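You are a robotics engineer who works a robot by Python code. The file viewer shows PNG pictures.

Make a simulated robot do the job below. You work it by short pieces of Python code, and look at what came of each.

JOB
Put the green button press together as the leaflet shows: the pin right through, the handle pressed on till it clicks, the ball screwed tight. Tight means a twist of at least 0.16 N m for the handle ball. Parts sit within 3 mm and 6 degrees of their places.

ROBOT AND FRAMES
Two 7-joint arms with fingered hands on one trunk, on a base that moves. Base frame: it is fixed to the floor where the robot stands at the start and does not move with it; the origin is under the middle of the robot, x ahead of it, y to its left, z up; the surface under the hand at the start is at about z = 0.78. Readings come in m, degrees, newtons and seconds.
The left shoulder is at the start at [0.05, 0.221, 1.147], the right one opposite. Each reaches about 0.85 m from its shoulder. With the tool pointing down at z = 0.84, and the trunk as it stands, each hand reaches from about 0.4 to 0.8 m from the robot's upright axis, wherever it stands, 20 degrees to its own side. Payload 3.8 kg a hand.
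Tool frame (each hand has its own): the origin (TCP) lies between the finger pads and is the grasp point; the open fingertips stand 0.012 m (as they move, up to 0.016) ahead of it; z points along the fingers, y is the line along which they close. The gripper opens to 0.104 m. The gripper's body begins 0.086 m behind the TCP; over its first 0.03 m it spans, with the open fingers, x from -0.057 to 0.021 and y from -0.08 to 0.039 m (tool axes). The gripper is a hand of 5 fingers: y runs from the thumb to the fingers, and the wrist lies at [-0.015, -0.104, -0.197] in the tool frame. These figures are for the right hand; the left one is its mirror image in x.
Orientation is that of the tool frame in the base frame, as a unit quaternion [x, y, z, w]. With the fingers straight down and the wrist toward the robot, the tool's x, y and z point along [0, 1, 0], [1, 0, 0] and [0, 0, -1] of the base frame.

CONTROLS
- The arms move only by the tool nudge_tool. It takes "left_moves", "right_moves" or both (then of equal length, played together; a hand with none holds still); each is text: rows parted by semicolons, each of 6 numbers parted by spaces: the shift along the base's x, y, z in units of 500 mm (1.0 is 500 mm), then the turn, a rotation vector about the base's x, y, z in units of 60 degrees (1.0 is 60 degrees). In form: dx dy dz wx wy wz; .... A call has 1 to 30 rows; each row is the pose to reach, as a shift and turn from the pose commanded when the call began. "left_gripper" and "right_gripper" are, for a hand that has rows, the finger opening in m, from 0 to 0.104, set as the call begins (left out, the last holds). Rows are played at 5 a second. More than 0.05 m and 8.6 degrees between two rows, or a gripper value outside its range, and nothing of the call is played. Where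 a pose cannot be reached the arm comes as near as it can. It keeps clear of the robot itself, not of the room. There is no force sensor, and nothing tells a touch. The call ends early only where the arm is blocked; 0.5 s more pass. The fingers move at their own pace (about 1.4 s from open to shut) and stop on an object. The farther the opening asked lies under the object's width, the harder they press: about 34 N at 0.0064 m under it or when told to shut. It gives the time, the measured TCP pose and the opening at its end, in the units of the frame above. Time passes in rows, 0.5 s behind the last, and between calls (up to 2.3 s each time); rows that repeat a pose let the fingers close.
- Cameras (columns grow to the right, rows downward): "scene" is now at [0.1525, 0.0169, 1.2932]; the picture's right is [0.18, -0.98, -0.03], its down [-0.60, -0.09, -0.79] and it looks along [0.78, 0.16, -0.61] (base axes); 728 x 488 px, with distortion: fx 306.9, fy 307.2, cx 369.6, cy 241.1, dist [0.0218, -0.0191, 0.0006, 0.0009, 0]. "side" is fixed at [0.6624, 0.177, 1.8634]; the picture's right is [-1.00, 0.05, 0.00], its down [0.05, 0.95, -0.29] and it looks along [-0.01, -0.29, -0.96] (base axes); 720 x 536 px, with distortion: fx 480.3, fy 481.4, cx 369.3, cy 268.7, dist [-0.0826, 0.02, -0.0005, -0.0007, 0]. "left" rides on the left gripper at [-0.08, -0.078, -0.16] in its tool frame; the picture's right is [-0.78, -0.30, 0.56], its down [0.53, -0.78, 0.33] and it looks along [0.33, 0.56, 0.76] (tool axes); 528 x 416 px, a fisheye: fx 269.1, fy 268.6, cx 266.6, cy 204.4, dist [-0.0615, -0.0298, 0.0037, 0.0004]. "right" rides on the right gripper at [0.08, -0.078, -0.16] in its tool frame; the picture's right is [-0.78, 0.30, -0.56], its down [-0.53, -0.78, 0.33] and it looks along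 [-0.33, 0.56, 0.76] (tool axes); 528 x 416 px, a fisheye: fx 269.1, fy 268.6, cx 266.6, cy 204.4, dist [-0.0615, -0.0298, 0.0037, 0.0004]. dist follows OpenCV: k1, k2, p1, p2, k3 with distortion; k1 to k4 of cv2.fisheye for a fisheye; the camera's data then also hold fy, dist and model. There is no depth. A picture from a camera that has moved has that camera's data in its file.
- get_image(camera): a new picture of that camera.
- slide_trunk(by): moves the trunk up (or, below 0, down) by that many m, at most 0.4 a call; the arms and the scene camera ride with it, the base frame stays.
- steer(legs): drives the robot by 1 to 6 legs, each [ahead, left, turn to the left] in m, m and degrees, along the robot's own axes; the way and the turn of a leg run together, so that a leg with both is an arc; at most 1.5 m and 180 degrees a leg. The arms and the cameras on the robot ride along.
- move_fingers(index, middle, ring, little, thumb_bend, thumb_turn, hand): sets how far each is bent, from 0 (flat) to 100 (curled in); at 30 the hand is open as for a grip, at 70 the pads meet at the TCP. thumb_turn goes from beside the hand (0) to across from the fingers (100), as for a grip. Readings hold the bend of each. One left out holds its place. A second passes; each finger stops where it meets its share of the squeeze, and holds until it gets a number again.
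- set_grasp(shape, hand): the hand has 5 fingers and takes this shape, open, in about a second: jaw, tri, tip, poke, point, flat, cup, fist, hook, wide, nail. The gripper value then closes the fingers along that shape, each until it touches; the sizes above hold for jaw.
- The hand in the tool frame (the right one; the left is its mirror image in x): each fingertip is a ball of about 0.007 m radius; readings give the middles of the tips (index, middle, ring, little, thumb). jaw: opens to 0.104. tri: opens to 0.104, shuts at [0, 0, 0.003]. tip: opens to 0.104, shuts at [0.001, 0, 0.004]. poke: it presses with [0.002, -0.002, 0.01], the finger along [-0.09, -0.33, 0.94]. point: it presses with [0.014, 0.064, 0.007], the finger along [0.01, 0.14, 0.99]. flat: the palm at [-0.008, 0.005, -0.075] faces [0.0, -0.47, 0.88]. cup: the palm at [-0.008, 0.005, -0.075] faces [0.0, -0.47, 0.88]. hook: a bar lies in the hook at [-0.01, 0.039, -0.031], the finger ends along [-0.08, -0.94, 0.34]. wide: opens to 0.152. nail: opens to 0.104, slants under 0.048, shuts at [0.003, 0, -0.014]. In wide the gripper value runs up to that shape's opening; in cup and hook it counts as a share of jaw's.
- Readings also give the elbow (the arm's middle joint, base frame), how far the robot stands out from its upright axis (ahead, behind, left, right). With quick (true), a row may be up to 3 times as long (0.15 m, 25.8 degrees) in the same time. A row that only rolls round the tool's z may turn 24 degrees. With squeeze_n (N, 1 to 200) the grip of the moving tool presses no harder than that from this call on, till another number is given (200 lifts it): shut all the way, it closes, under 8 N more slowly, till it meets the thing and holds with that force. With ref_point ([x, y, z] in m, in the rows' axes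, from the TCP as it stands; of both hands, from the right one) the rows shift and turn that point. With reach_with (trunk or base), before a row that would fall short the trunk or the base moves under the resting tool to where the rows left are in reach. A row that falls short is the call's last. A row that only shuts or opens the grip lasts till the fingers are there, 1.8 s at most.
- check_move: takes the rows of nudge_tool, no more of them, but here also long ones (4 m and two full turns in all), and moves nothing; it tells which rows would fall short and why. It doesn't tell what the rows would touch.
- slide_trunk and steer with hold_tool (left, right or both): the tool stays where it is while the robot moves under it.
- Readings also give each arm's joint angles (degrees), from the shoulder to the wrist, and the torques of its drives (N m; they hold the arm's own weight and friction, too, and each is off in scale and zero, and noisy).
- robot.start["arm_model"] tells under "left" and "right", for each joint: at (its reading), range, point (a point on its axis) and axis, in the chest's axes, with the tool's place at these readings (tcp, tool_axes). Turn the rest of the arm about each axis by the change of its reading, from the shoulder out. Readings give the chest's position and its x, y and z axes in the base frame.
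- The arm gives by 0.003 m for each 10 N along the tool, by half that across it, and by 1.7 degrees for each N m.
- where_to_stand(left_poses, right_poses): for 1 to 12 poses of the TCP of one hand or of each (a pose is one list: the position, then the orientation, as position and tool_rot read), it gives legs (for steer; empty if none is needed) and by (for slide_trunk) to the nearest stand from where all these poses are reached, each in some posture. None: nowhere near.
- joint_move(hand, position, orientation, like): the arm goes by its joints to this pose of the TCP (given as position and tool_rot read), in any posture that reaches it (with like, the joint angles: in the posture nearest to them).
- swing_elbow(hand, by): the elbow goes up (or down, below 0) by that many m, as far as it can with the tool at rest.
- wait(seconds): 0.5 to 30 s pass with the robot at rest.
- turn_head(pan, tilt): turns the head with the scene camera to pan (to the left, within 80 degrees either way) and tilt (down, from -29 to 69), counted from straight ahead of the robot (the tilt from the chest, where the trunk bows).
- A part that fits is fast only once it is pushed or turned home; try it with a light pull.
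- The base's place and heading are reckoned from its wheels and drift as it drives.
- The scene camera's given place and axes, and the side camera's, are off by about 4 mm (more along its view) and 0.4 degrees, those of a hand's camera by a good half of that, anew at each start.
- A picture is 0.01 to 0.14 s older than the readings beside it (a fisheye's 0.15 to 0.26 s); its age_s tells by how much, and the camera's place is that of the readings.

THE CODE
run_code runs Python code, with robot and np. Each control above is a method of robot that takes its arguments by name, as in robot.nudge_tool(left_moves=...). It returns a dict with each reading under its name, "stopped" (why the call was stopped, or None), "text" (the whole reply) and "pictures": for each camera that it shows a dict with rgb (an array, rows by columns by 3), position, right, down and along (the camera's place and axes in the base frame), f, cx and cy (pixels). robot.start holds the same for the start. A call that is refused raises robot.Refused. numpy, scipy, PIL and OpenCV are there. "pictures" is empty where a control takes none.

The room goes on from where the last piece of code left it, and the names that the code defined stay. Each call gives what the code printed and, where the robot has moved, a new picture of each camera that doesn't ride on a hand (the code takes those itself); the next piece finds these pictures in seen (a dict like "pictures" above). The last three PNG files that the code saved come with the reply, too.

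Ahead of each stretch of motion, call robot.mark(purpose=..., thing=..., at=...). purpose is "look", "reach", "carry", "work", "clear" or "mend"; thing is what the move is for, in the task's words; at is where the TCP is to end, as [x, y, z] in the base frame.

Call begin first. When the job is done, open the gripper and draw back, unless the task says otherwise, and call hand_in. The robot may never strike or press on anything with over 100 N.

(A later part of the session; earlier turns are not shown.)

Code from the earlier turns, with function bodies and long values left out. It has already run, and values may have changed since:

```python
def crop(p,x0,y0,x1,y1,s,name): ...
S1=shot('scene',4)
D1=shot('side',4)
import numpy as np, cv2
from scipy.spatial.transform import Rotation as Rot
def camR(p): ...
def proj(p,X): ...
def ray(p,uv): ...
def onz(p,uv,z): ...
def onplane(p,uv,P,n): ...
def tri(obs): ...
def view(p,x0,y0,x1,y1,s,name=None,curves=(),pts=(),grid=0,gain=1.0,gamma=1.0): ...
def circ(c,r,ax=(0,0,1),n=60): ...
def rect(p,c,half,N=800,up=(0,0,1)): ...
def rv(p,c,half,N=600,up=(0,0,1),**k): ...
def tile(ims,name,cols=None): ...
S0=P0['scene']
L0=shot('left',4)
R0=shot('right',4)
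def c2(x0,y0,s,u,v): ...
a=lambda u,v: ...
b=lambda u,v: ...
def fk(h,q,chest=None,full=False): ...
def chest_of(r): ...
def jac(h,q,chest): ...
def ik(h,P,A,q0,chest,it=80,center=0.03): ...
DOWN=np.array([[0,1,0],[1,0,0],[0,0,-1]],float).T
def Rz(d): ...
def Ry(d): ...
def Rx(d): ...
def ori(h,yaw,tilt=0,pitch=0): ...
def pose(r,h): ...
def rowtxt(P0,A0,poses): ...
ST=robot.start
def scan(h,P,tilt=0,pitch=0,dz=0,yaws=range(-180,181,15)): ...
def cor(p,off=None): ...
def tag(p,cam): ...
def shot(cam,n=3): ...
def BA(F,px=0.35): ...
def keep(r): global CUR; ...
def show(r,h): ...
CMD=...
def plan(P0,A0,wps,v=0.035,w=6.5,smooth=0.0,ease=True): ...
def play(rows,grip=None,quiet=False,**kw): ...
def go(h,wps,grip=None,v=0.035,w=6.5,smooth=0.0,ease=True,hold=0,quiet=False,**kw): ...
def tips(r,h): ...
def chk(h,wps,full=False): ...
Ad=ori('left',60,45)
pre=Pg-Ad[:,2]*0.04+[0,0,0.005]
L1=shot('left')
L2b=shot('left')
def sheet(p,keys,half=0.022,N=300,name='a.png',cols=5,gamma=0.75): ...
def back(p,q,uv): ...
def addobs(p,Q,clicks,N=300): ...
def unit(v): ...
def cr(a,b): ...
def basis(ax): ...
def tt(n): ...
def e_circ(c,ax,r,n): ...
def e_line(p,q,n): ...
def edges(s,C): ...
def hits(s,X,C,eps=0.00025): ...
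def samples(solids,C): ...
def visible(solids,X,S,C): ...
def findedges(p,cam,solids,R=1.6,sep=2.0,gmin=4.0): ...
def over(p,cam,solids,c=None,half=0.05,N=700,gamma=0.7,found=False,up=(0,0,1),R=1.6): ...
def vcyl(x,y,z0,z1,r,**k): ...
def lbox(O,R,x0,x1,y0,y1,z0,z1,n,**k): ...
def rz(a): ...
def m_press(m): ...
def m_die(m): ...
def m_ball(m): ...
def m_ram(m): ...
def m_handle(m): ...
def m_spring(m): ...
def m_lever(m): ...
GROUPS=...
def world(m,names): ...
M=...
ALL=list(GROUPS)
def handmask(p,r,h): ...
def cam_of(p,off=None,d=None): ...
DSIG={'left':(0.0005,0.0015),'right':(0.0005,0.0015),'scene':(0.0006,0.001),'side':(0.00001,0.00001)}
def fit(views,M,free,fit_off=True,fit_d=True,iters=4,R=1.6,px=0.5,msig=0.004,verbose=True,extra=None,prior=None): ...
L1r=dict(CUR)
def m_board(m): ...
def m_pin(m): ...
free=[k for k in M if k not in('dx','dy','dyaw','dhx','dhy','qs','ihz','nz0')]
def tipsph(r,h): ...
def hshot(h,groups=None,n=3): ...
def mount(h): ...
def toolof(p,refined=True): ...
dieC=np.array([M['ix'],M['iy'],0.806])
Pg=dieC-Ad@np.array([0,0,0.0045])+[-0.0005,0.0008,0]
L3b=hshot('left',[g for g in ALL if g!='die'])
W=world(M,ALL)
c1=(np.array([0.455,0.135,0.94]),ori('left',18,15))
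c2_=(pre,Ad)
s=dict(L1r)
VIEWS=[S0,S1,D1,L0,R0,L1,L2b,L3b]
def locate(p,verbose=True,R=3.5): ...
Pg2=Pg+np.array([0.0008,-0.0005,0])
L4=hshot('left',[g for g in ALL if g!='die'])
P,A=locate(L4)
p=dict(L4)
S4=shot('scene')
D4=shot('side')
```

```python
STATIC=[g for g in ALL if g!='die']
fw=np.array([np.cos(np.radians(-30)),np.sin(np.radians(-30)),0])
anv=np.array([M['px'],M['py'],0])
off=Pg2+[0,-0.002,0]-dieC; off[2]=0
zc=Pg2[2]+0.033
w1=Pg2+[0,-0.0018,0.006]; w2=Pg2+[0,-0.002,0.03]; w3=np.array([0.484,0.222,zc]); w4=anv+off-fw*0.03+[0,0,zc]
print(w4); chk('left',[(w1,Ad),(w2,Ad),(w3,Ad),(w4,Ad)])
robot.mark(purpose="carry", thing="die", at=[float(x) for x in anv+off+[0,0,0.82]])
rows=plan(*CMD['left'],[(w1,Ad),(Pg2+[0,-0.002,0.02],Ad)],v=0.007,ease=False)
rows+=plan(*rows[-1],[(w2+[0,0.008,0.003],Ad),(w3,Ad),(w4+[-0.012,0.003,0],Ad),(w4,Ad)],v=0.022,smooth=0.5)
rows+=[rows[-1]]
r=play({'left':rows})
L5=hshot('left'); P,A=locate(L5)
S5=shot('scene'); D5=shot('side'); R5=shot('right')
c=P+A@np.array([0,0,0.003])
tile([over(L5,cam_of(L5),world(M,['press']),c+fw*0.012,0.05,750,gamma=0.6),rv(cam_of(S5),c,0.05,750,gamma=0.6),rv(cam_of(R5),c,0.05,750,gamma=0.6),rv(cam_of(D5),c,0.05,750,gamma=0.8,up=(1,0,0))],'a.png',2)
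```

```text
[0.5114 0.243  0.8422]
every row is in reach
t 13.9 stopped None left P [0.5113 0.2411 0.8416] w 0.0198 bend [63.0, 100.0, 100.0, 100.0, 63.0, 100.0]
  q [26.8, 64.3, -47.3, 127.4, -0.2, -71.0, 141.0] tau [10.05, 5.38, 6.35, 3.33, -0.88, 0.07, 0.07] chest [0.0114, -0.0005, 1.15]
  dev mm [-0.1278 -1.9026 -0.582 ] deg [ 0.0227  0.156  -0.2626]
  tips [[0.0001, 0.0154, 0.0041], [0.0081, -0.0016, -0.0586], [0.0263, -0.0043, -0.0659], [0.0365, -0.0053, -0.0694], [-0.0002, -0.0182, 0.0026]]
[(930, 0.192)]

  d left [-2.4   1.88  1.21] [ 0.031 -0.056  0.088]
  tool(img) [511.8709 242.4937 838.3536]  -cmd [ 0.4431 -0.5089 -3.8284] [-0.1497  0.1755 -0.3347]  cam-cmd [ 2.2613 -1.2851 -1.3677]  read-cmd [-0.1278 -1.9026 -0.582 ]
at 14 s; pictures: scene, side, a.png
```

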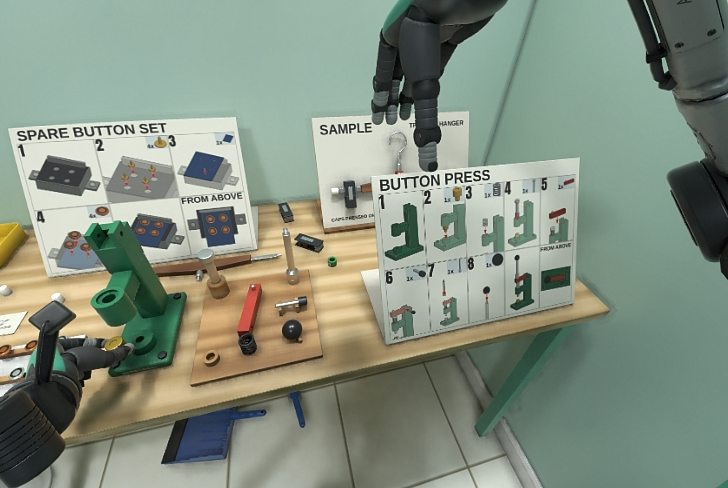

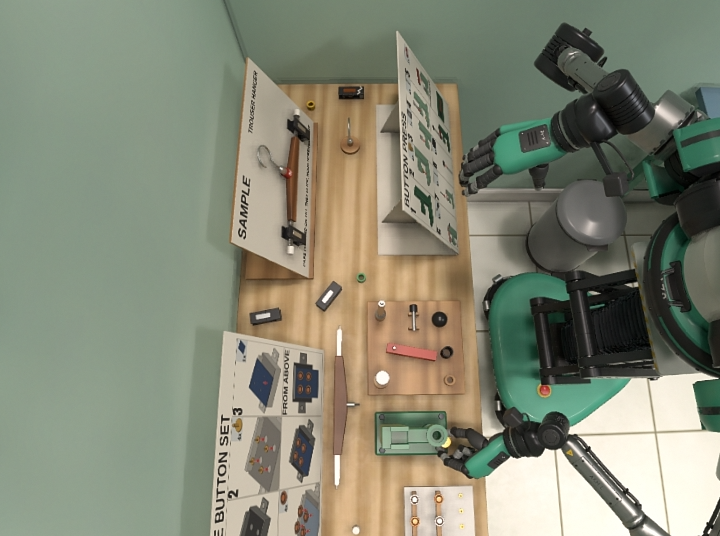

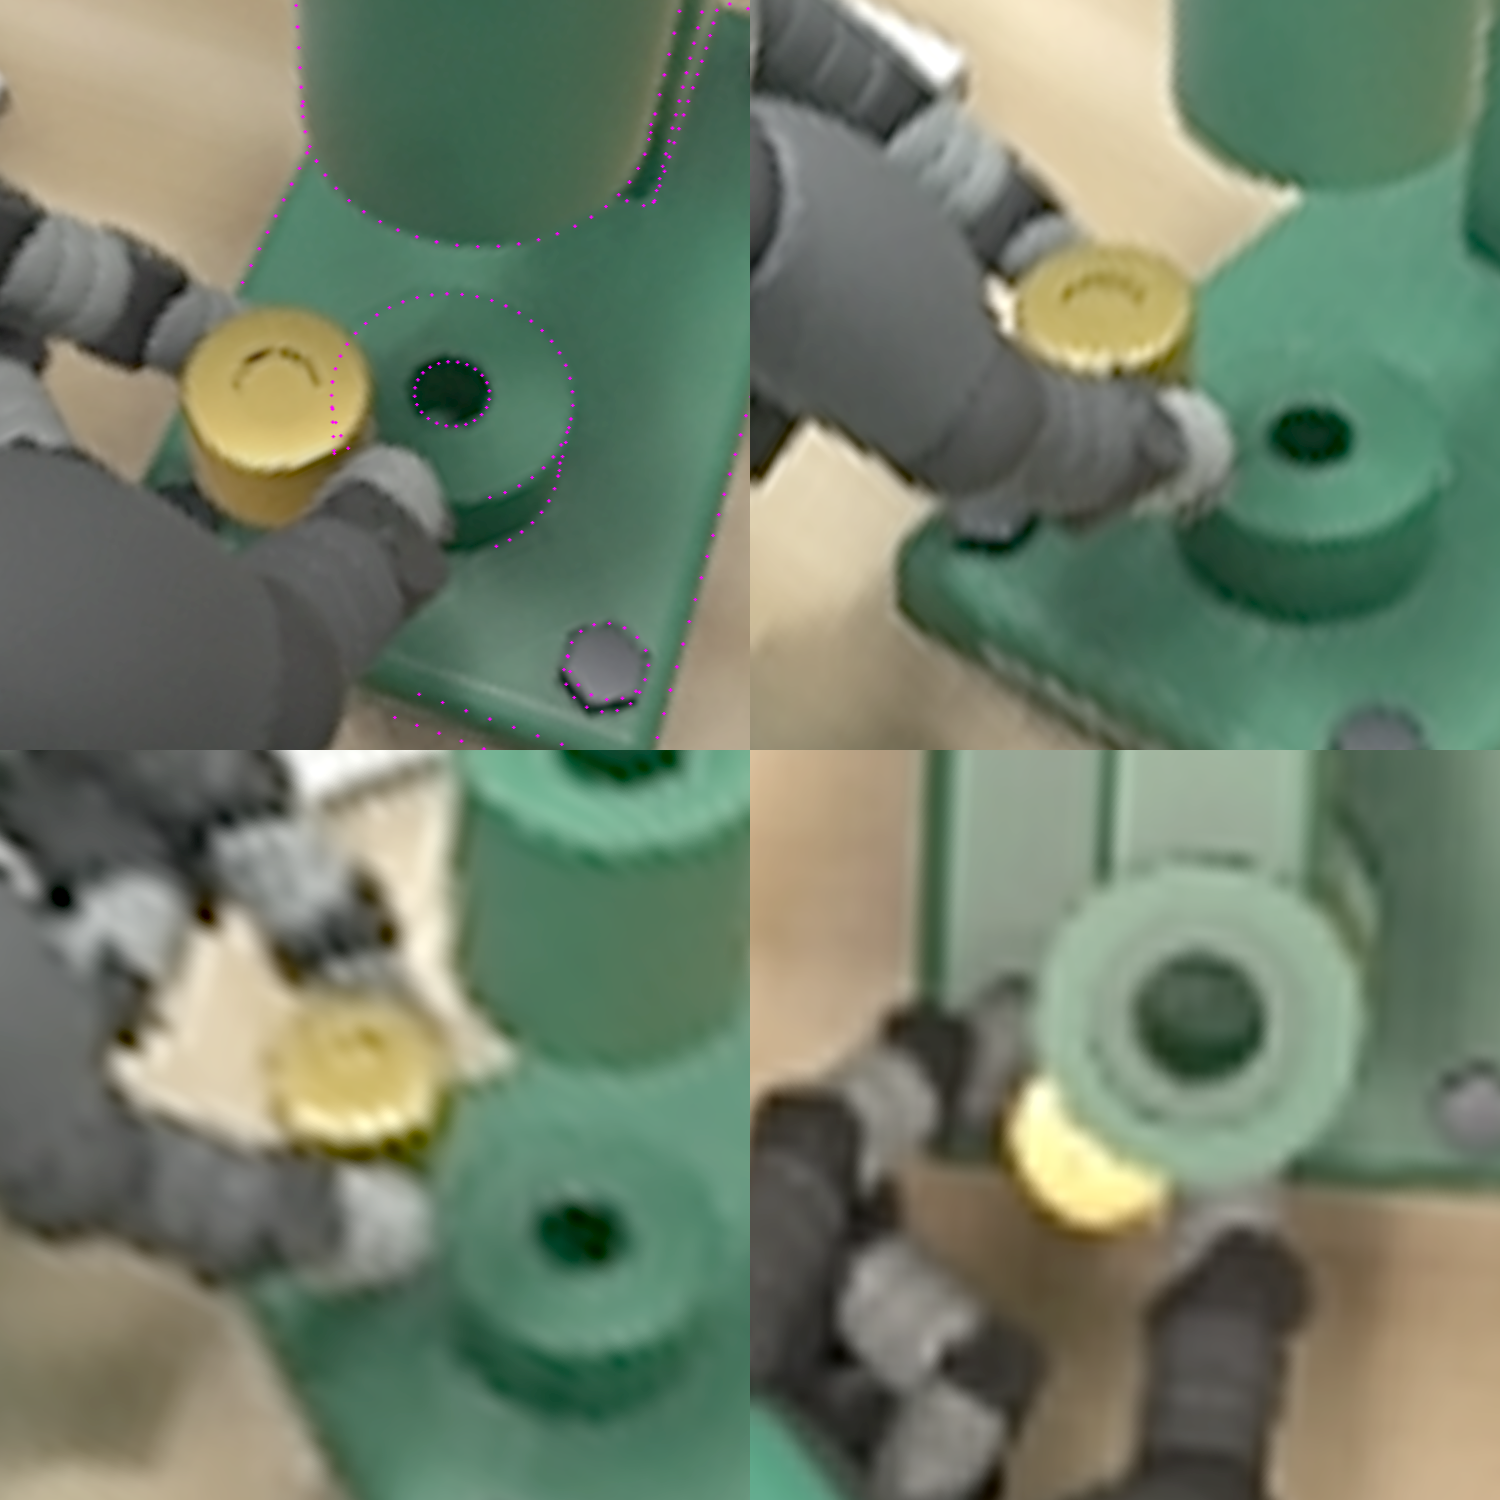

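```python
lib9='''
def armspheres(r,h,fingers=True):
    P,A=pose(r,h); s=1 if h=='right' else -1; T=np.array(r[h+'_fingertips']); out=[]
    def seg(a,b,ra,rb,n=8):
        for t in np.linspace(0,1,n): out.append((P+A@(np.array(a)*(1-t)+np.array(b)*t),ra*(1-t)+rb*t))
    for i,x in enumerate([0.011,-0.009,-0.028,-0.046]):
        k=np.array([s*x,0.026,-0.07]); tip=T[i]; mid=np.array([s*x*0.9,0.03+max(tip[1]-0.0,0)*0.5,-0.028]) if tip[2]>-0.03 else np.array([s*x,0.022,-0.033])
        seg(k,mid,0.011,0.0095); seg(mid,tip,0.0095,0.0075)
    tip=T[4]; mid=np.array([0,-0.035+tip[1]*0.4,-0.045]); seg(tip,mid,0.008,0.013); seg(mid,[0,-0.045,-0.085],0.013,0.022)
    for x in(0.005,-0.02,-0.04): seg([s*x,0.02,-0.078],[s*x*0.7-s*0.004,-0.05,-0.135],0.017,0.024)
    seg([-s*0.015,-0.05,-0.14],[-s*0.015,-0.104,-0.197],0.04,0.05)
    seg([s*0.0,-0.1,-0.19],[s*0.08,-0.085,-0.17],0.008,0.008); seg([s*0.08,-0.078,-0.16],[s*0.085,-0.088,-0.175],0.02,0.02,3)
    W=P+A@np.array([-s*0.015,-0.104,-0.197]); E=np.array(r[h+'_elbow'])
    for t in np.linspace(0,1,10): out.append((W*(1-t)+E*t,0.05))
    return out
def armmask(p,r,hands=('left','right'),pad=1.0):
    cam=cam_of(p); m=np.zeros(p['rgb'].shape[:2],np.uint8)
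    for h in hands:
        if h==p['cam']: continue
        for c,rad in armspheres(r,h):
            d=c-cam['position']
            if d@cam['along']<0.45*np.linalg.norm(d) or np.linalg.norm(d)<rad*1.2: continue
            U=proj(cam,edges(dict(k='sph',c=c,r=rad,n=14),cam['position'])[0][0])
            if np.abs(U).max()<3000: cv2.fillConvexPoly(m,np.round(U).astype(np.int32),1)
    return m>0
def anyshot(cam,groups=None,loc=True):
    if cam in('left','right'):
        p=shot(cam); p['state']=dict(CUR); p['cmd']=CMD[cam]; p['mask']=handmask(p,CUR,cam)|armmask(p,CUR)
    else:
        p=shot(cam); p['state']=dict(CUR); p['mask']=armmask(p,CUR)
    p['groups']=list(STATIC if groups is None else groups)
    if loc:
        if cam=='side': p['d']=np.zeros(6)
        else:
            if cam=='scene': p['dsig']=(0.001,0.002)
            p['d']=np.zeros(6); fit([p],M,[],fit_off=False,iters=6,R=3.0,verbose=False); fit([p],M,[],fit_off=False,iters=3,R=1.4)
    return p
def hpose(m): return np.array([m['hx_'],m['hy_'],m['hz_']]),Rot.from_rotvec(np.array([m['ha_'],m['hb_'],0])*10).as_matrix()@rz(m['hc_']*10)
HP=['hx_','hy_','hz_','ha_','hb_']
def seth(P,a=0,b=0,c=0): M.update(hx_=P[0],hy_=P[1],hz_=P[2],ha_=np.radians(a)/10,hb_=np.radians(b)/10,hc_=np.radians(c)/10)
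def hcyl(O,R,z0,z1,r,**k): return dict(k='cyl',a=O+R[:,2]*z0,b=O+R[:,2]*z1,r=r,**k)
def fitheld(views,g,free=HP,R=2.0,prior=None,iters=6,verbose=True):
    vs=[]
    for p in views:
        q=dict(p); q['groups']=[g]; q['mask']=p.get('hmask',p.get('mask')); vs.append(q)
    sd=fit(vs,M,list(free),fit_off=False,fit_d=False,iters=iters,R=R,verbose=False,prior=prior)
    O,Rm=hpose(M)
    if verbose: print(g,'at',O*1000,'tilt x,y, yaw deg',np.degrees(np.array([M['ha_'],M['hb_'],M['hc_']])*10),'sd',{k:round(s*1000,2) for k,s in zip(free,sd)})
    return vs
'''
open('lib9.py','w').write(lib9); exec(lib9)
for p in(S5,R5,D5): p['state']=dict(CUR); p['groups']=STATIC; p['mask']=armmask(p,CUR)
R5['mask']|=handmask(R5,CUR,'right'); S5['dsig']=(0.001,0.002)
for p in(S5,R5): fit([p],M,[],fit_off=False,iters=6,R=2.5)
def m_hdie(m):
    O,R=hpose(m)   # O: middle of the top face
    return [hcyl(O,R,-m['die_h'],-0.0006,m['die_r'],n=56,m=10,use='as'),dict(k='ring',c=O,ax=R[:,2],r=m['die_rt'],n=56),hcyl(O,R,-m['die_h']-0.011,-m['die_h'],0.005,use='',n=8) ][:2]
GROUPS['hdie']=m_hdie
M.update(die_h=0.016,die_r=0.012,die_rt=0.0116); seth([M['ix'],M['iy'],M['iz']])
vs=fitheld([L1,L2b,L3b,S0,S1,R0,L0],'hdie',['hx_','hy_','hz_','die_h','die_r','die_rt']); print(M['die_h'],M['die_r'],M['die_rt'])
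O0=hpose(M)[0]
ims=[over(p,cam_of(p),m_hdie(M),O0-[0,0,.008],0.025,450,found=True) for p in vs[:3]]
seth(P+A@np.array([0,0,0.002])+[0,0,0.007])
ims+=[over(dict(p,mask=None),cam_of(p),m_hdie(M),hpose(M)[0]-[0,0,.008],0.025,450) for p in(L5,S5,R5)]
tile(ims,'a.png',3)
```

```text
[(1154, 0.152)]

  d scene [ 0.45 -0.31  0.34] [0.048 0.005 0.029]
[(980, 0.138)]

  d right [0.35 0.21 0.13] [ 0.006  0.03  -0.052]
hdie at [483.8508 119.2782 814.2761] tilt x,y, yaw deg [0. 0. 0.] sd {'hx_': np.float64(0.35), 'hy_': np.float64(0.16), 'hz_': np.float64(0.65), 'die_h': np.float64(0.53), 'die_r': np.float64(0.19), 'die_rt': np.float64(0.08)}
0.014916142560791304 0.011914729686297752 0.011346421970182432
at 14 s; pictures: a.png
```

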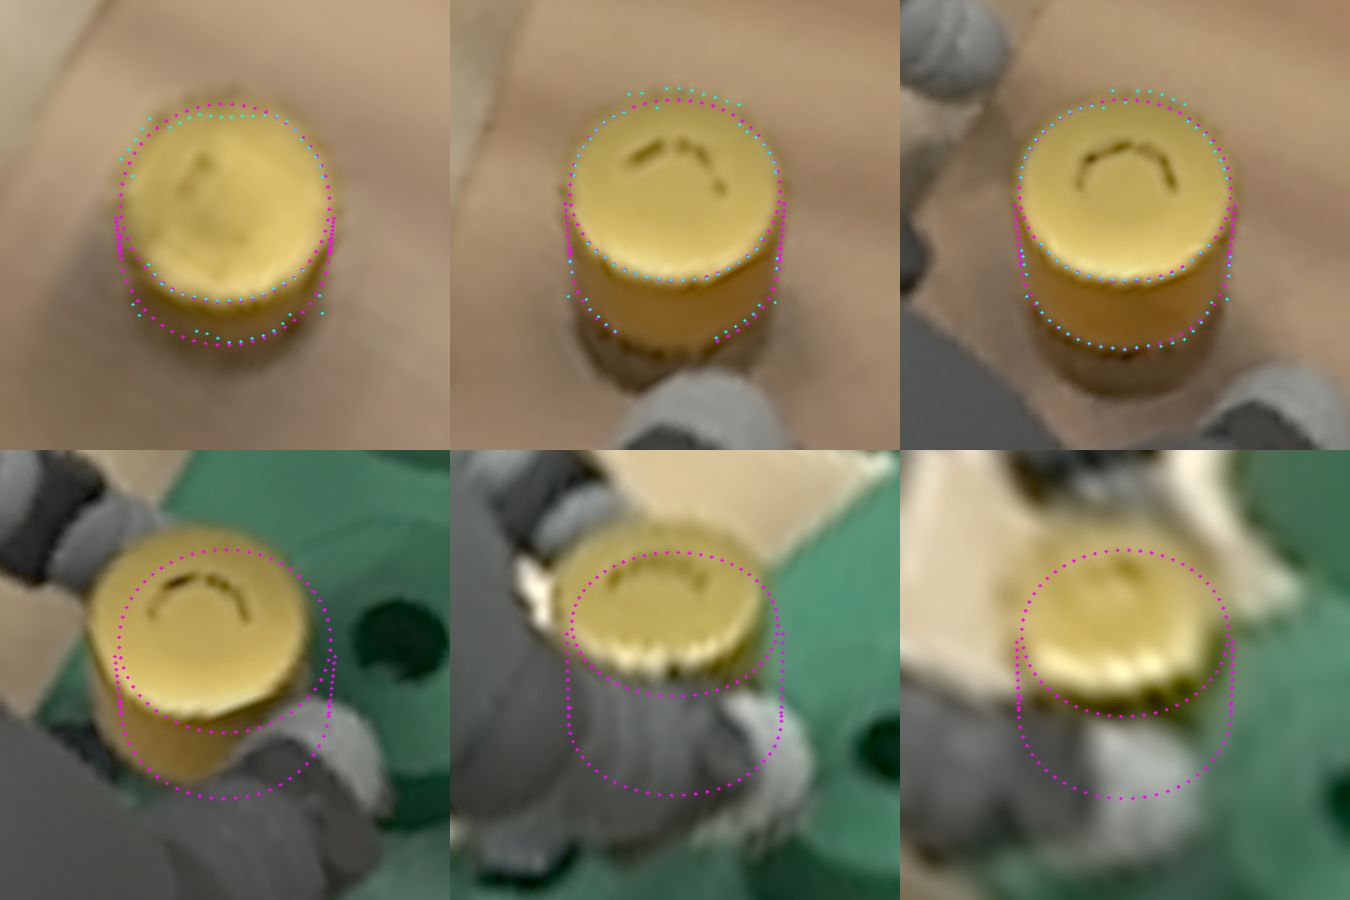

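```python
def m_hdie(m):
    O,R=hpose(m); C=m.get('_C')
    return [hcyl(O,R,-m['die_h'],-0.0008,m['die_r'],n=56,m=10,use='as'),dict(k='ring',c=O,ax=R[:,2],r=m['die_rt'],n=56)]
GROUPS['hdie']=m_hdie
def polymask(p,cam,c,half,N,polys,base=None):
    """mask from polygons drawn in a rect() view"""
    q=rect(dict(cam,rgb=p['rgb']),c,half,N); m=np.zeros(p['rgb'].shape[:2],np.uint8)
    for pl in polys:
        U=np.array([proj(cam,cam['position']+ray(q,(u%N,v%N)))[0] for u,v in pl]); cv2.fillPoly(m,[np.round(U).astype(np.int32)],1)
    return m>0
def clicks(views,c,half,N,uvs):
    obs=[]
    for p,uv in zip(views,uvs):
        cam=cam_of(p); q=rect(cam,c,half,N); obs.append((cam,proj(cam,cam['position']+ray(q,(uv[0]%N,uv[1]%N)))[0]))
    return obs
c0=hpose(M)[0]-[0,0,.008]
obs=clicks([L5,S5,R5],c0,0.025,450,[(198,620),(661,601),(1112,611)])
X,e=tri(obs); print(X,e, 'tool',A.T@(X-P)*1000)
L5['hmask']=polymask(L5,cam_of(L5),c0,0.025,450,[[(0,700),(80,740),(185,790),(240,735),(300,695),(360,700),(400,800),(449,899),(0,899)]])
S5['hmask']=polymask(S5,cam_of(S5),c0,0.025,450,[[(450,500),(545,620),(580,672),(680,680),(750,695),(820,750),(820,899),(450,899)]])
R5['hmask']=polymask(R5,cam_of(R5),c0,0.025,450,[[(900,660),(1000,700),(1100,722),(1180,730),(1200,899),(900,899)]])
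M.update(die_rt=0.0117,die_h=0.0155)
seth(X)
vs=fitheld([L5,S5,R5],'hdie',R=1.6,prior=dict(ha_=0.01,hb_=0.01))
O5,R5m=hpose(M); print('tool',A.T@(O5-P)*1000)
ims=[over(p,cam_of(p),m_hdie(M),O5-[0,0,.008],0.025,450,found=True) for p in vs]
P4,A4=toolof(L4); seth(P4+A4@A.T@(O5-P),*np.degrees([M['ha_']*10,M['hb_']*10])); print('as held, in holder:',hpose(M)[0], O0)
ims+=[over(dict(p,mask=None),cam_of(p),m_hdie(M),O0-[0,0,.008],0.025,450) for p in(L4,S4,D4)]
tile(ims,'a.png',3)
```

```text
[0.5139 0.2451 0.8442] [[ 0.2348  0.0872]
 [-0.2752  0.4613]
 [ 0.173  -0.3675]] tool [-4.516   3.2333 -3.8285]
hdie at [513.3601 245.1138 845.4734] tilt x,y, yaw deg [-0.043   1.2046  0.    ] sd {'hx_': np.float64(0.33), 'hy_': np.float64(0.19), 'hz_': np.float64(0.6), 'ha_': np.float64(1.53), 'hb_': np.float64(1.13)}
tool [-5.0089  2.9864 -5.0761]
as held, in holder: [0.4838 0.1207 0.8143] [0.4839 0.1193 0.8143]
at 14 s; pictures: a.png
```

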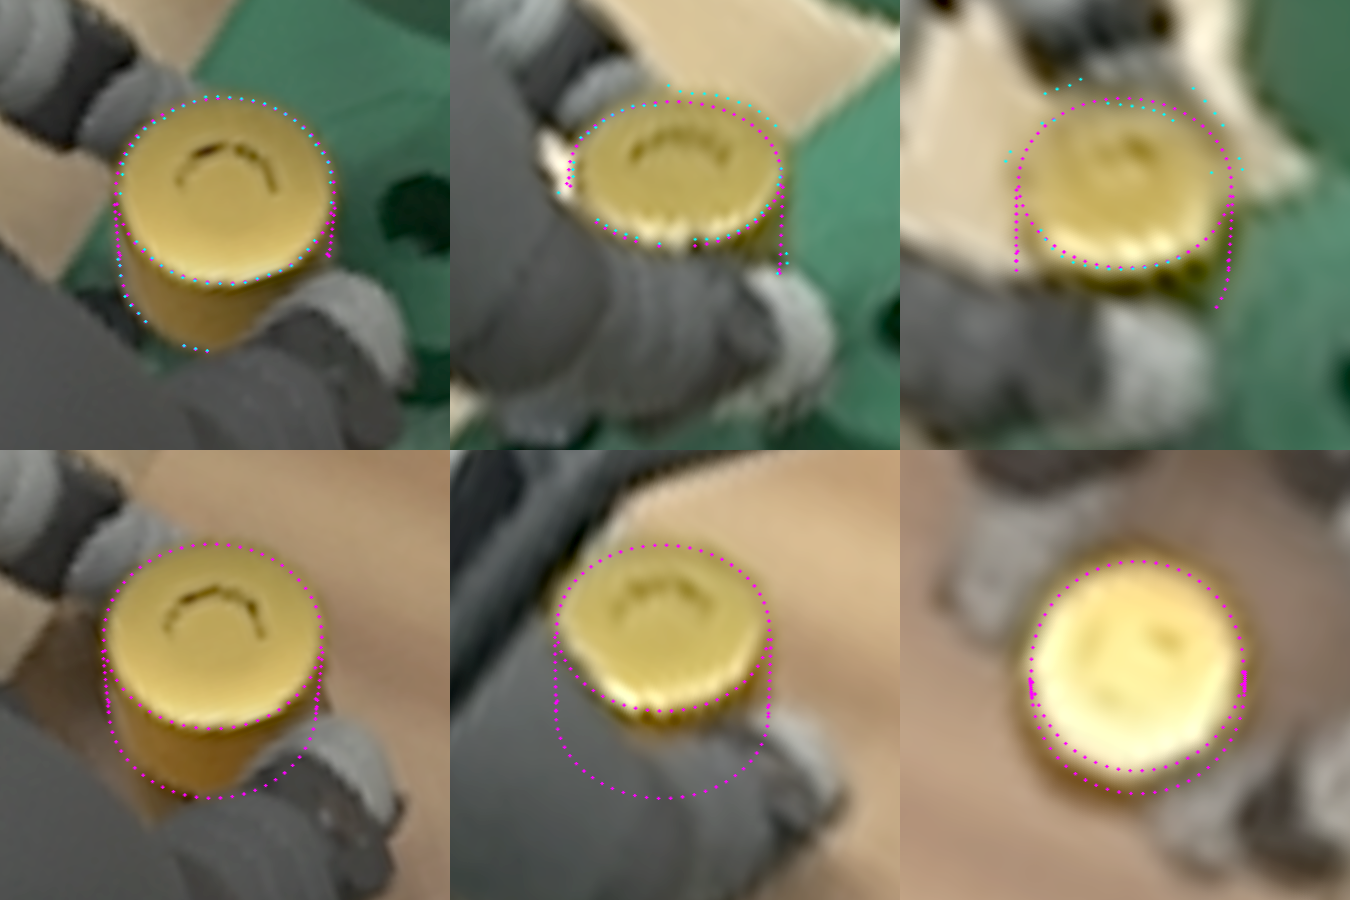

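```python
L5['mask']=L5['mask']|polymask(L5,cam_of(L5),c0,0.025,450,[[(60,500),(340,500),(340,800),(60,800)]])
VIEWS=[S0,S1,D1,L0,R0,L1,L2b,L3b,L5]
free=[k for k in free if k in M]
sd=fit(VIEWS,M,free,iters=3,R=1.4,verbose=False); print({k:round(M[k]*1000,2) for k in('px','py','za','zg','zc','rh','ix','iy','iz')})
for p in(S5,R5): fit([p],M,[],fit_off=False,iters=3,R=1.4,verbose=False)
seth(O5,0,1); vs=fitheld([L5,S5,R5],'hdie',R=1.6,prior=dict(ha_=0.003,hb_=0.003)); O5,R5m=hpose(M)
P,A=toolof(L5); dieT=(A.T@(O5-P),A.T@R5m)
tip=O5-R5m[:,2]*0.022
d=np.array([M['px']-tip[0],M['py']-tip[1],-0.002]); print(d)
r=go('left',[(CMD['left'][0]+d,Ad)],v=0.012,hold=1)
L6=anyshot('left'); P,A=locate(L6)
O6=P+A@dieT[0]; print('die top',O6,'tip xy err mm',((O6-(A@dieT[1])[:,2]*0.022)[:2]-[M['px'],M['py']])*1000)
S6=anyshot('scene'); R6=anyshot('right')
seth(O6,0,1)
tile([over(dict(p,mask=None),cam_of(p),m_hdie(M)+m_press(M),O6-[0,0,.015],0.035,600) for p in(L6,S6,R6)],'a.png',3)
```

```text
{'px': np.float64(539.89), 'py': np.float64(228.37), 'za': np.float64(810.14), 'zg': np.float64(919.89), 'zc': np.float64(915.78), 'rh': np.float64(5.88), 'ix': np.float64(484.32), 'iy': np.float64(119.84), 'iz': np.float64(813.47)}
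hdie at [513.3494 245.3334 845.9256] tilt x,y, yaw deg [-0.0713  1.231   0.    ] sd {'hx_': np.float64(0.33), 'hy_': np.float64(0.2), 'hz_': np.float64(0.6), 'ha_': np.float64(1.38), 'hb_': np.float64(1.06)}
[ 0.027  -0.0169 -0.002 ]
t 15.4 stopped None left P [0.5385 0.2255 0.8391] w 0.0198 bend [63.0, 100.0, 100.0, 100.0, 63.0, 100.0]
  q [30.5, 57.2, -48.1, 122.2, -0.4, -72.3, 136.8] tau [10.36, 4.78, 6.28, 3.55, -1.02, 0.4, 0.12] chest [0.0115, -0.0006, 1.15]
  dev mm [ 0.0542 -0.5634 -1.082 ] deg [-0.0098  0.2744 -0.4187]
  tips [[0.0001, 0.0154, 0.0041], [0.0081, -0.0016, -0.0586], [0.0263, -0.0043, -0.0659], [0.0365, -0.0053, -0.0694], [-0.0002, -0.0182, 0.0026]]
[(906, 0.191)]

  d left [ 0.92 -1.4   2.25] [ 0.027 -0.094 -0.064]
[(906, 0.191)]

  d left [ 0.92 -1.4   2.25] [ 0.027 -0.094 -0.064]
  tool(img) [540.4163 224.7361 838.4869]  -cmd [ 1.9705 -1.3273 -1.6951] [-0.0991  0.18   -0.327 ]  cam-cmd [-0.6999 -1.964  -0.948 ]  read-cmd [ 0.0542 -0.5634 -1.082 ]
die top [0.5414 0.2277 0.8454] tip xy err mm [ 1.0831 -0.6466]
[(1100, 0.149)]

  d scene [ 0.33 -0.36  0.32] [ 0.058 -0.002  0.042]
[(928, 0.137)]

  d right [0.35 0.15 0.13] [ 0.006  0.047 -0.051]
at 15 s; pictures: scene, side, a.png
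```

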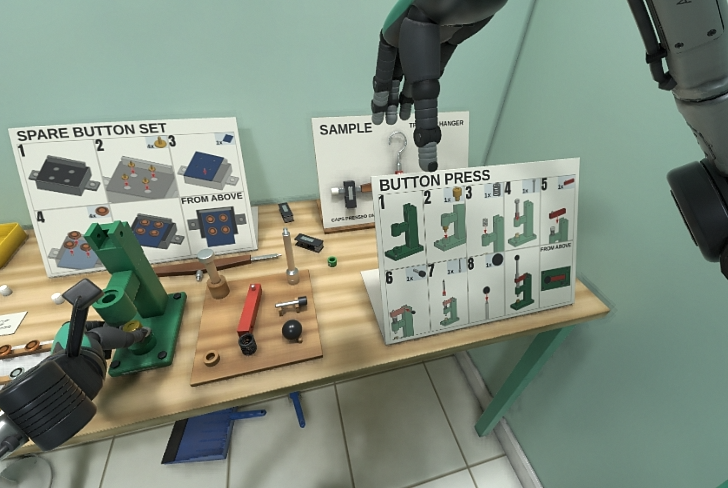

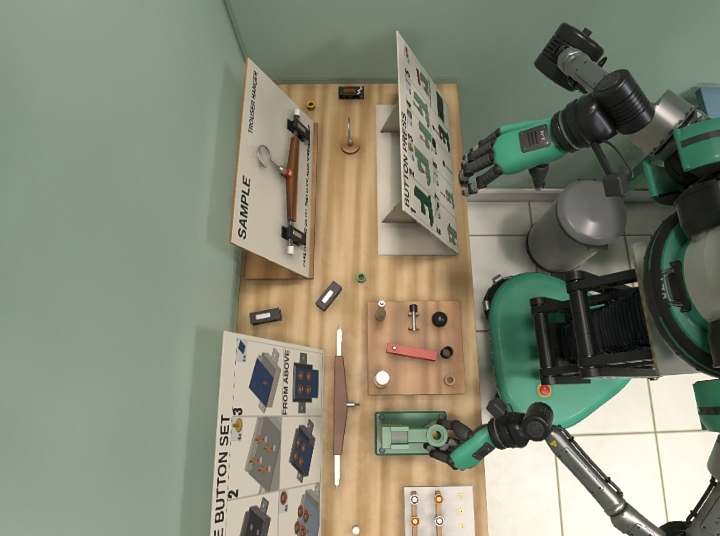

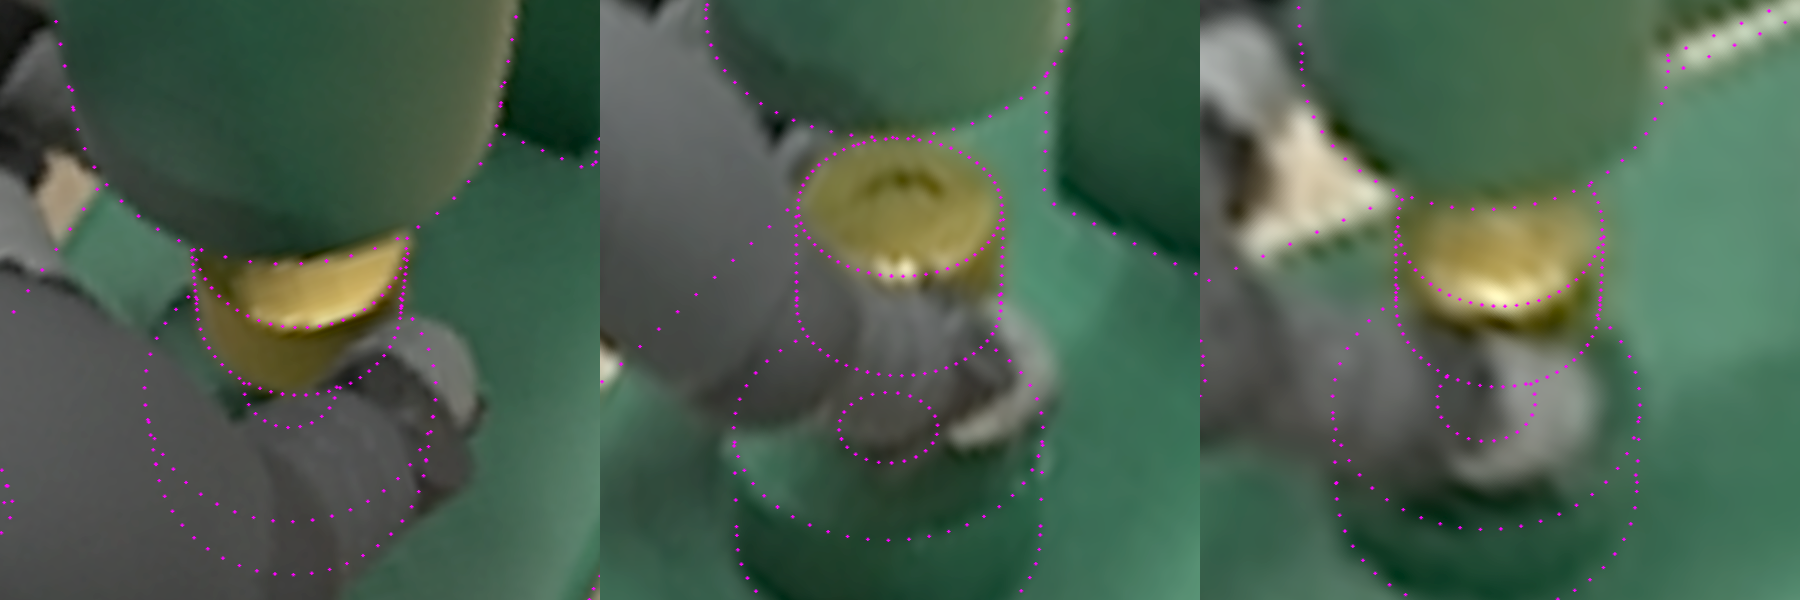

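```python
def quick(h='left',others=('scene',)):
    p=anyshot(h,loc=False); P,A=locate(p); return p,P,A,[anyshot(c) for c in others]
P0_=CMD['left'][0]
rows=[(P0_+[-0.0011,0.0007,-0.002],Ad),(P0_+[-0.0011,0.0007,-0.0045],Ad),(P0_+[-0.0011,0.0007,-0.007],Ad),(P0_+[-0.0011,0.0007,-0.009],Ad),(P0_+[-0.0011,0.0007,-0.0105],Ad)]
r=play({'left':rows})
L7,P,A,(S7,R7)=quick('left',('scene','right'))
O7=P+A@dieT[0]; print('die top',O7,'tip xy err mm',((O7-(A@dieT[1])[:,2]*0.022)[:2]-[M['px'],M['py']])*1000)
seth(O7,0,1)
tile([over(dict(p,mask=None),cam_of(p),m_hdie(M)+m_press(M),O7-[0,0,.015],0.035,600) for p in(L7,S7,R7)],'a.png',3)
```

```text
t 16.7 stopped None left P [0.5372 0.2267 0.8291] w 0.0198 bend [63.0, 100.0, 100.0, 100.0, 63.0, 100.0]
  q [29.5, 56.9, -48.5, 121.2, -1.8, -71.3, 137.6] tau [10.48, 4.52, 6.3, 3.53, -1.0, 0.43, 0.12] chest [0.0112, -0.0005, 1.15]
  dev mm [-0.1458 -0.0634 -0.582 ] deg [ 0.065   0.1447 -0.3648]
  tips [[-0.0004, 0.0157, 0.003], [0.0081, -0.0016, -0.0586], [0.0263, -0.0043, -0.0659], [0.0365, -0.0053, -0.0694], [-0.0016, -0.017, 0.003]]
[(892, 0.198)]

  d left [ 0.23 -0.64  2.1 ] [ 0.128 -0.156  0.072]
  tool(img) [539.443  225.8412 828.2699]  -cmd [ 2.0973 -0.9221 -1.4121] [-0.1085  0.1557 -0.3069]  cam-cmd [ 0.3709 -1.1254 -0.1098]  read-cmd [-0.1458 -0.0634 -0.582 ]
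[(1040, 0.151)]

  d scene [ 0.27 -0.38  0.48] [ 0.068 -0.001  0.034]
[(928, 0.134)]

  d right [0.22 0.   0.26] [ 0.017  0.044 -0.06 ]
die top [0.5405 0.2288 0.8352] tip xy err mm [0.1152 0.4563]
at 17 s; pictures: scene, side, a.png
```

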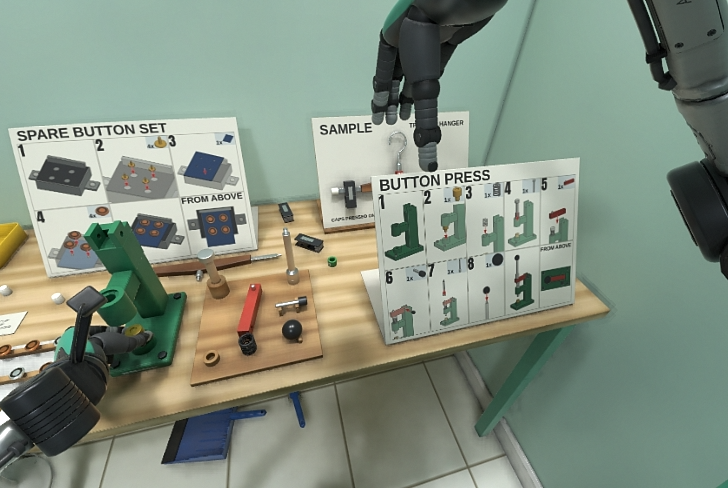

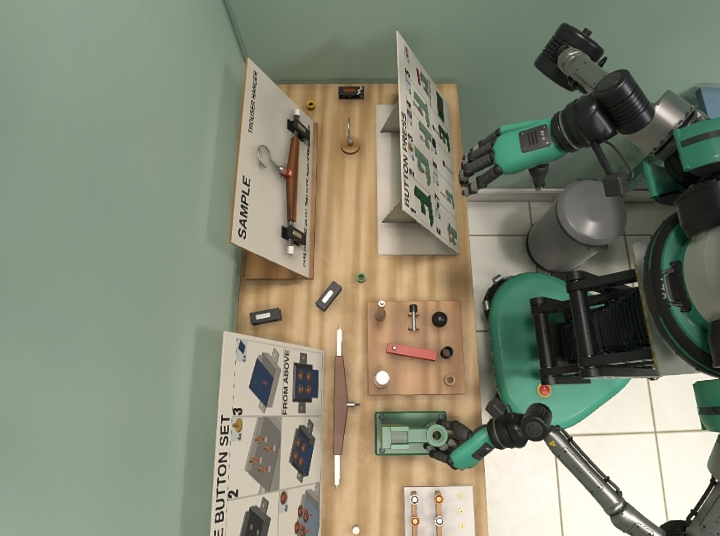

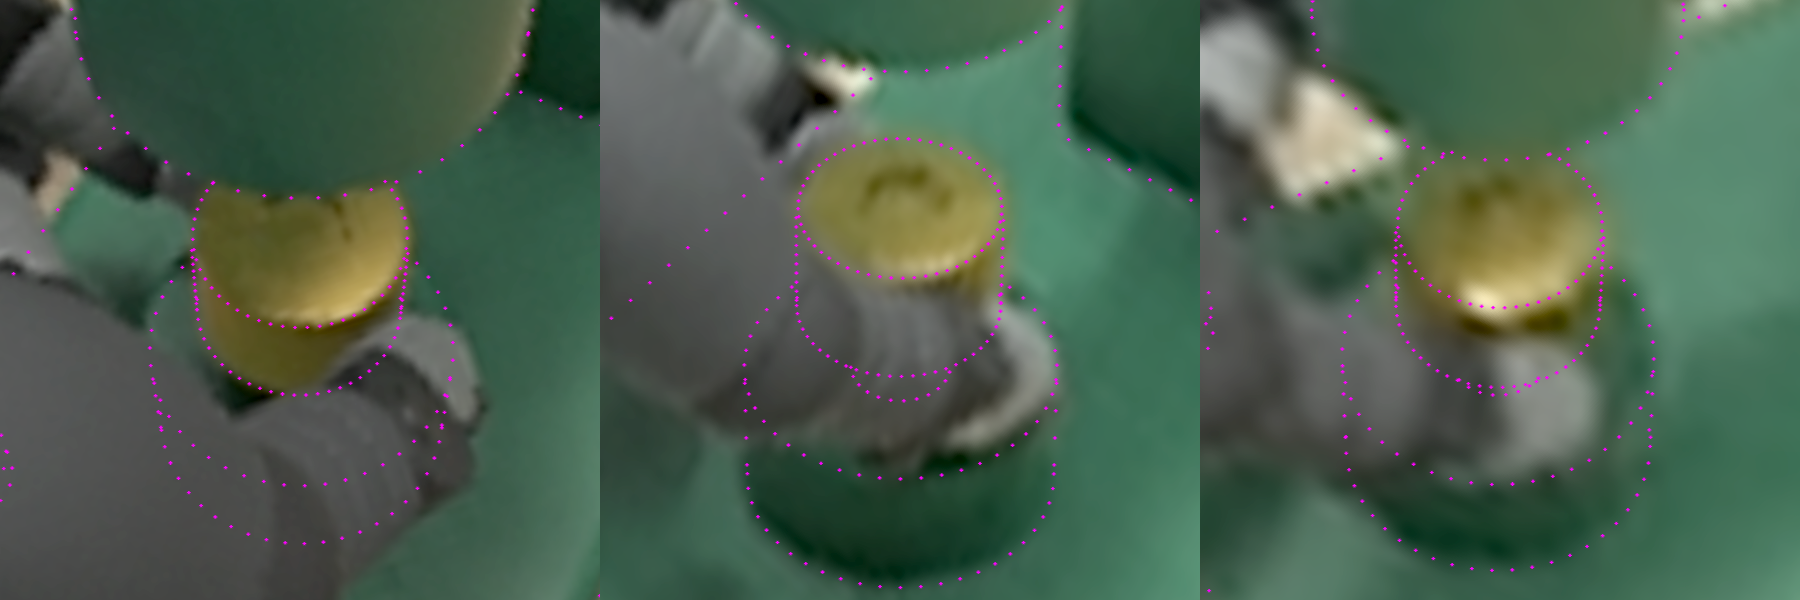

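```python
P0_=CMD['left'][0]
r=play({'left':[(P0_+[0,-0.0003,-z],Ad) for z in(0.003,0.006,0.0085,0.0102)]})
L8,P,A,(S8,R8)=quick('left',('scene','right'))
O8=P+A@dieT[0]; print('die top',O8)
seth(O8,0,1)
tile([over(dict(p,mask=None),cam_of(p),m_hdie(M)+m_press(M),O8-[0,0,.01],0.035,600) for p in(L8,S8,R8)],'a.png',3)
```

```text
t 17.6 stopped None left P [0.5367 0.226  0.8254] w 0.0199 bend [64.0, 100.0, 100.0, 100.0, 63.0, 100.0]
  q [29.6, 56.9, -49.7, 120.7, -3.3, -70.7, 138.9] tau [3.69, 3.67, 0.7, 1.36, 0.98, 0.13, -0.11] chest [0.0106, 0.0004, 1.1525]
  dev mm [-0.6458 -0.4634  5.918 ] deg [ 0.2931 -0.4002 -0.3218]
  tips [[-0.0014, 0.0145, 0.0034], [0.0081, -0.0016, -0.0586], [0.0263, -0.0043, -0.0659], [0.0365, -0.0053, -0.0694], [-0.0016, -0.017, 0.003]]
[(880, 0.216)]

  d left [-0.43 -1.27  2.04] [ 0.229 -0.093 -0.004]
  tool(img) [538.7367 226.5055 825.2674]  -cmd [1.3909 0.0421 5.7854] [ 0.0845 -0.4342 -0.271 ]  cam-cmd [ 0.1795 -0.9652  6.945 ]  read-cmd [-0.6458 -0.4634  5.918 ]
[(1065, 0.155)]

  d scene [ 0.35 -0.52  0.19] [ 0.061 -0.012  0.041]
[(918, 0.135)]

  d right [-0.83 -0.04  0.46] [-0.026  0.092 -0.018]
die top [0.5397 0.2295 0.8322]
at 18 s; pictures: scene, side, a.png
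```

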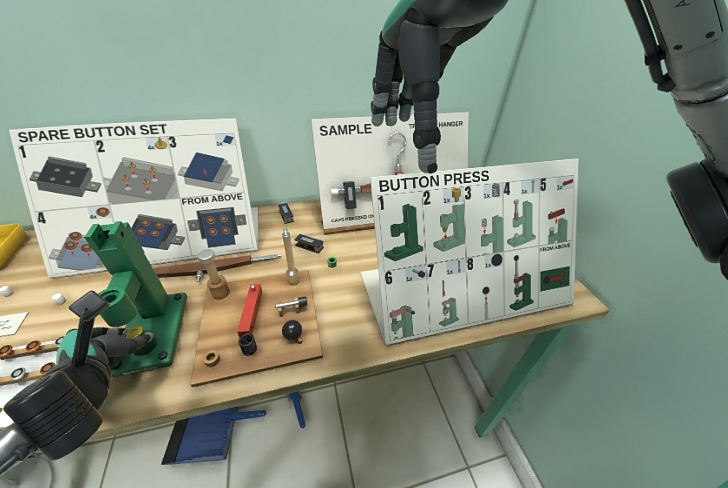

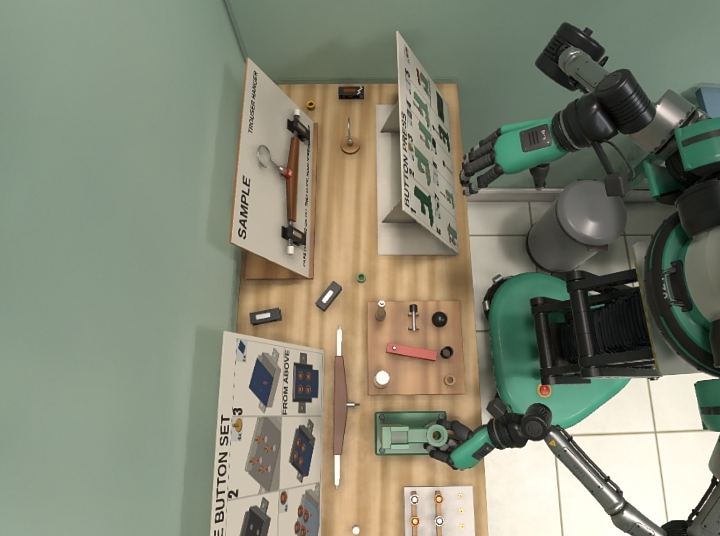

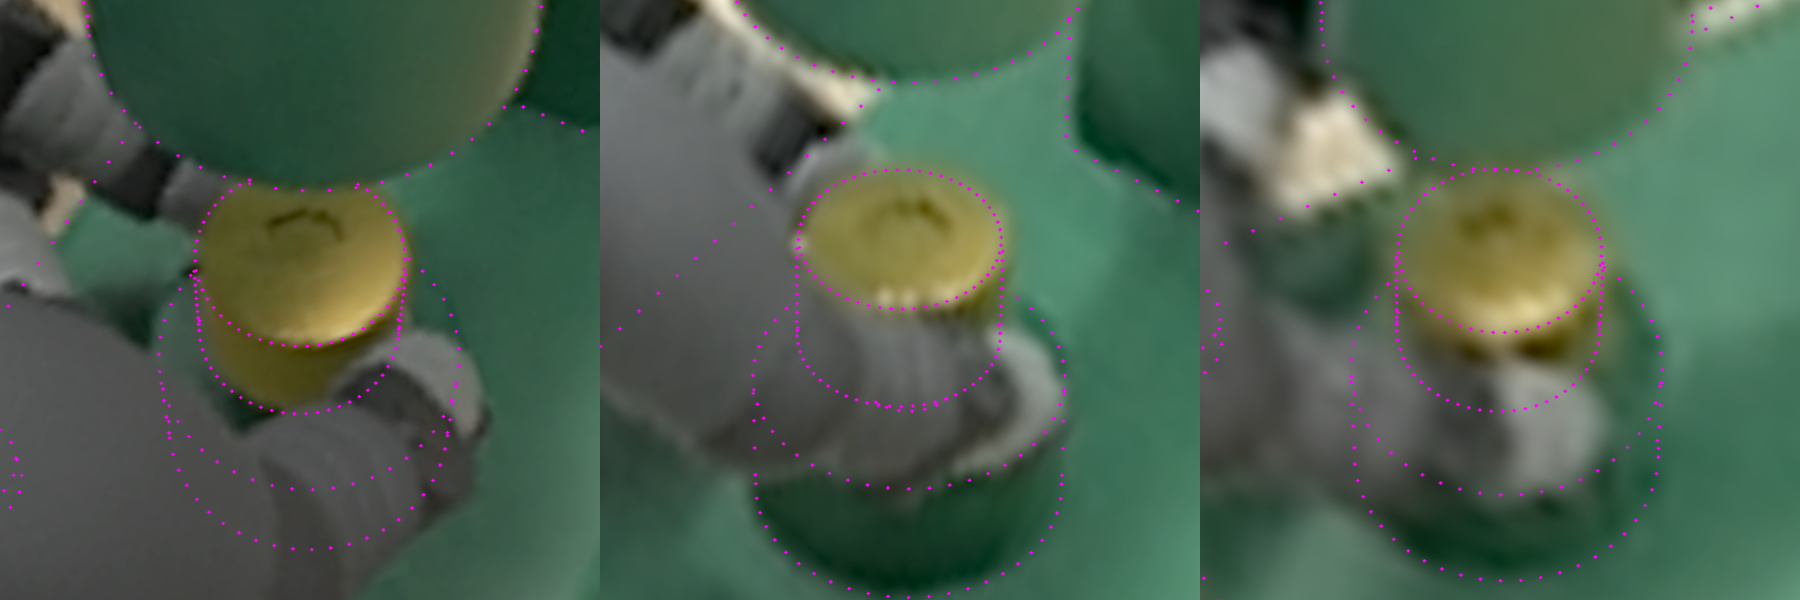

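```python
def wrench(r1,r0,h,ref=None):
    q=r1[h+'_joint angles']; P,A,J=jac(h,q,chest_of(r1))
    dt=np.array(r1[h+'_joint torques'])-np.array(r0[h+'_joint torques'])
    sg=np.array([0.3,0.3,0.3,0.2,0.06,0.08,0.04])
    w=np.linalg.lstsq(J.T/sg[:,None],-dt/sg,rcond=None)[0]
    f=np.linalg.lstsq(J[:3].T/sg[:,None],-dt/sg,rcond=None)[0]
    print('wrench on hand',w,' res',J.T@w+dt,'\n force only',f,'res',J[:3].T@f+dt)
    return w
w=wrench(L8['state'],L7['state'],'left')
print(tips(CUR,'left'))
print(CUR['chest axes'],L7['state']['chest axes'])
D8=shot('side')
tile([rv(cam_of(p),[.52,.235,.82],0.07,750,gamma=0.55) for p in(L8,S8,R8)]+[rv(cam_of(D8),[.52,.235,.82],0.07,750,gamma=0.7,up=(1,0,0))],'a.png',2)
```

```text
wrench on hand [ 3.0539  1.2707 12.9099  0.1326  0.6085  0.009 ]  res [-0.1392 -0.0644  0.1624  0.     -0.0012  0.0004 -0.0017] 
 force only [ 1.1596  1.7035 11.6384] res [-0.7554  0.0126 -0.2466  0.0184 -0.0423  0.0087  0.163 ]
[[0.547  0.2368 0.8241]
 [0.4949 0.2482 0.8609]
 [0.4781 0.2551 0.8531]
 [0.4692 0.2591 0.8484]
 [0.5309 0.2097 0.8243]]
[[0.9901, 0.0002, -0.1404], [-0.0001, 1.0, 0.0002], [0.1404, -0.0002, 0.9901]] [[0.9898, 0.0, -0.1423], [0.0, 1.0, -0.0001], [0.1423, 0.0001, 0.9898]]
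at 18 s; pictures: a.png
```

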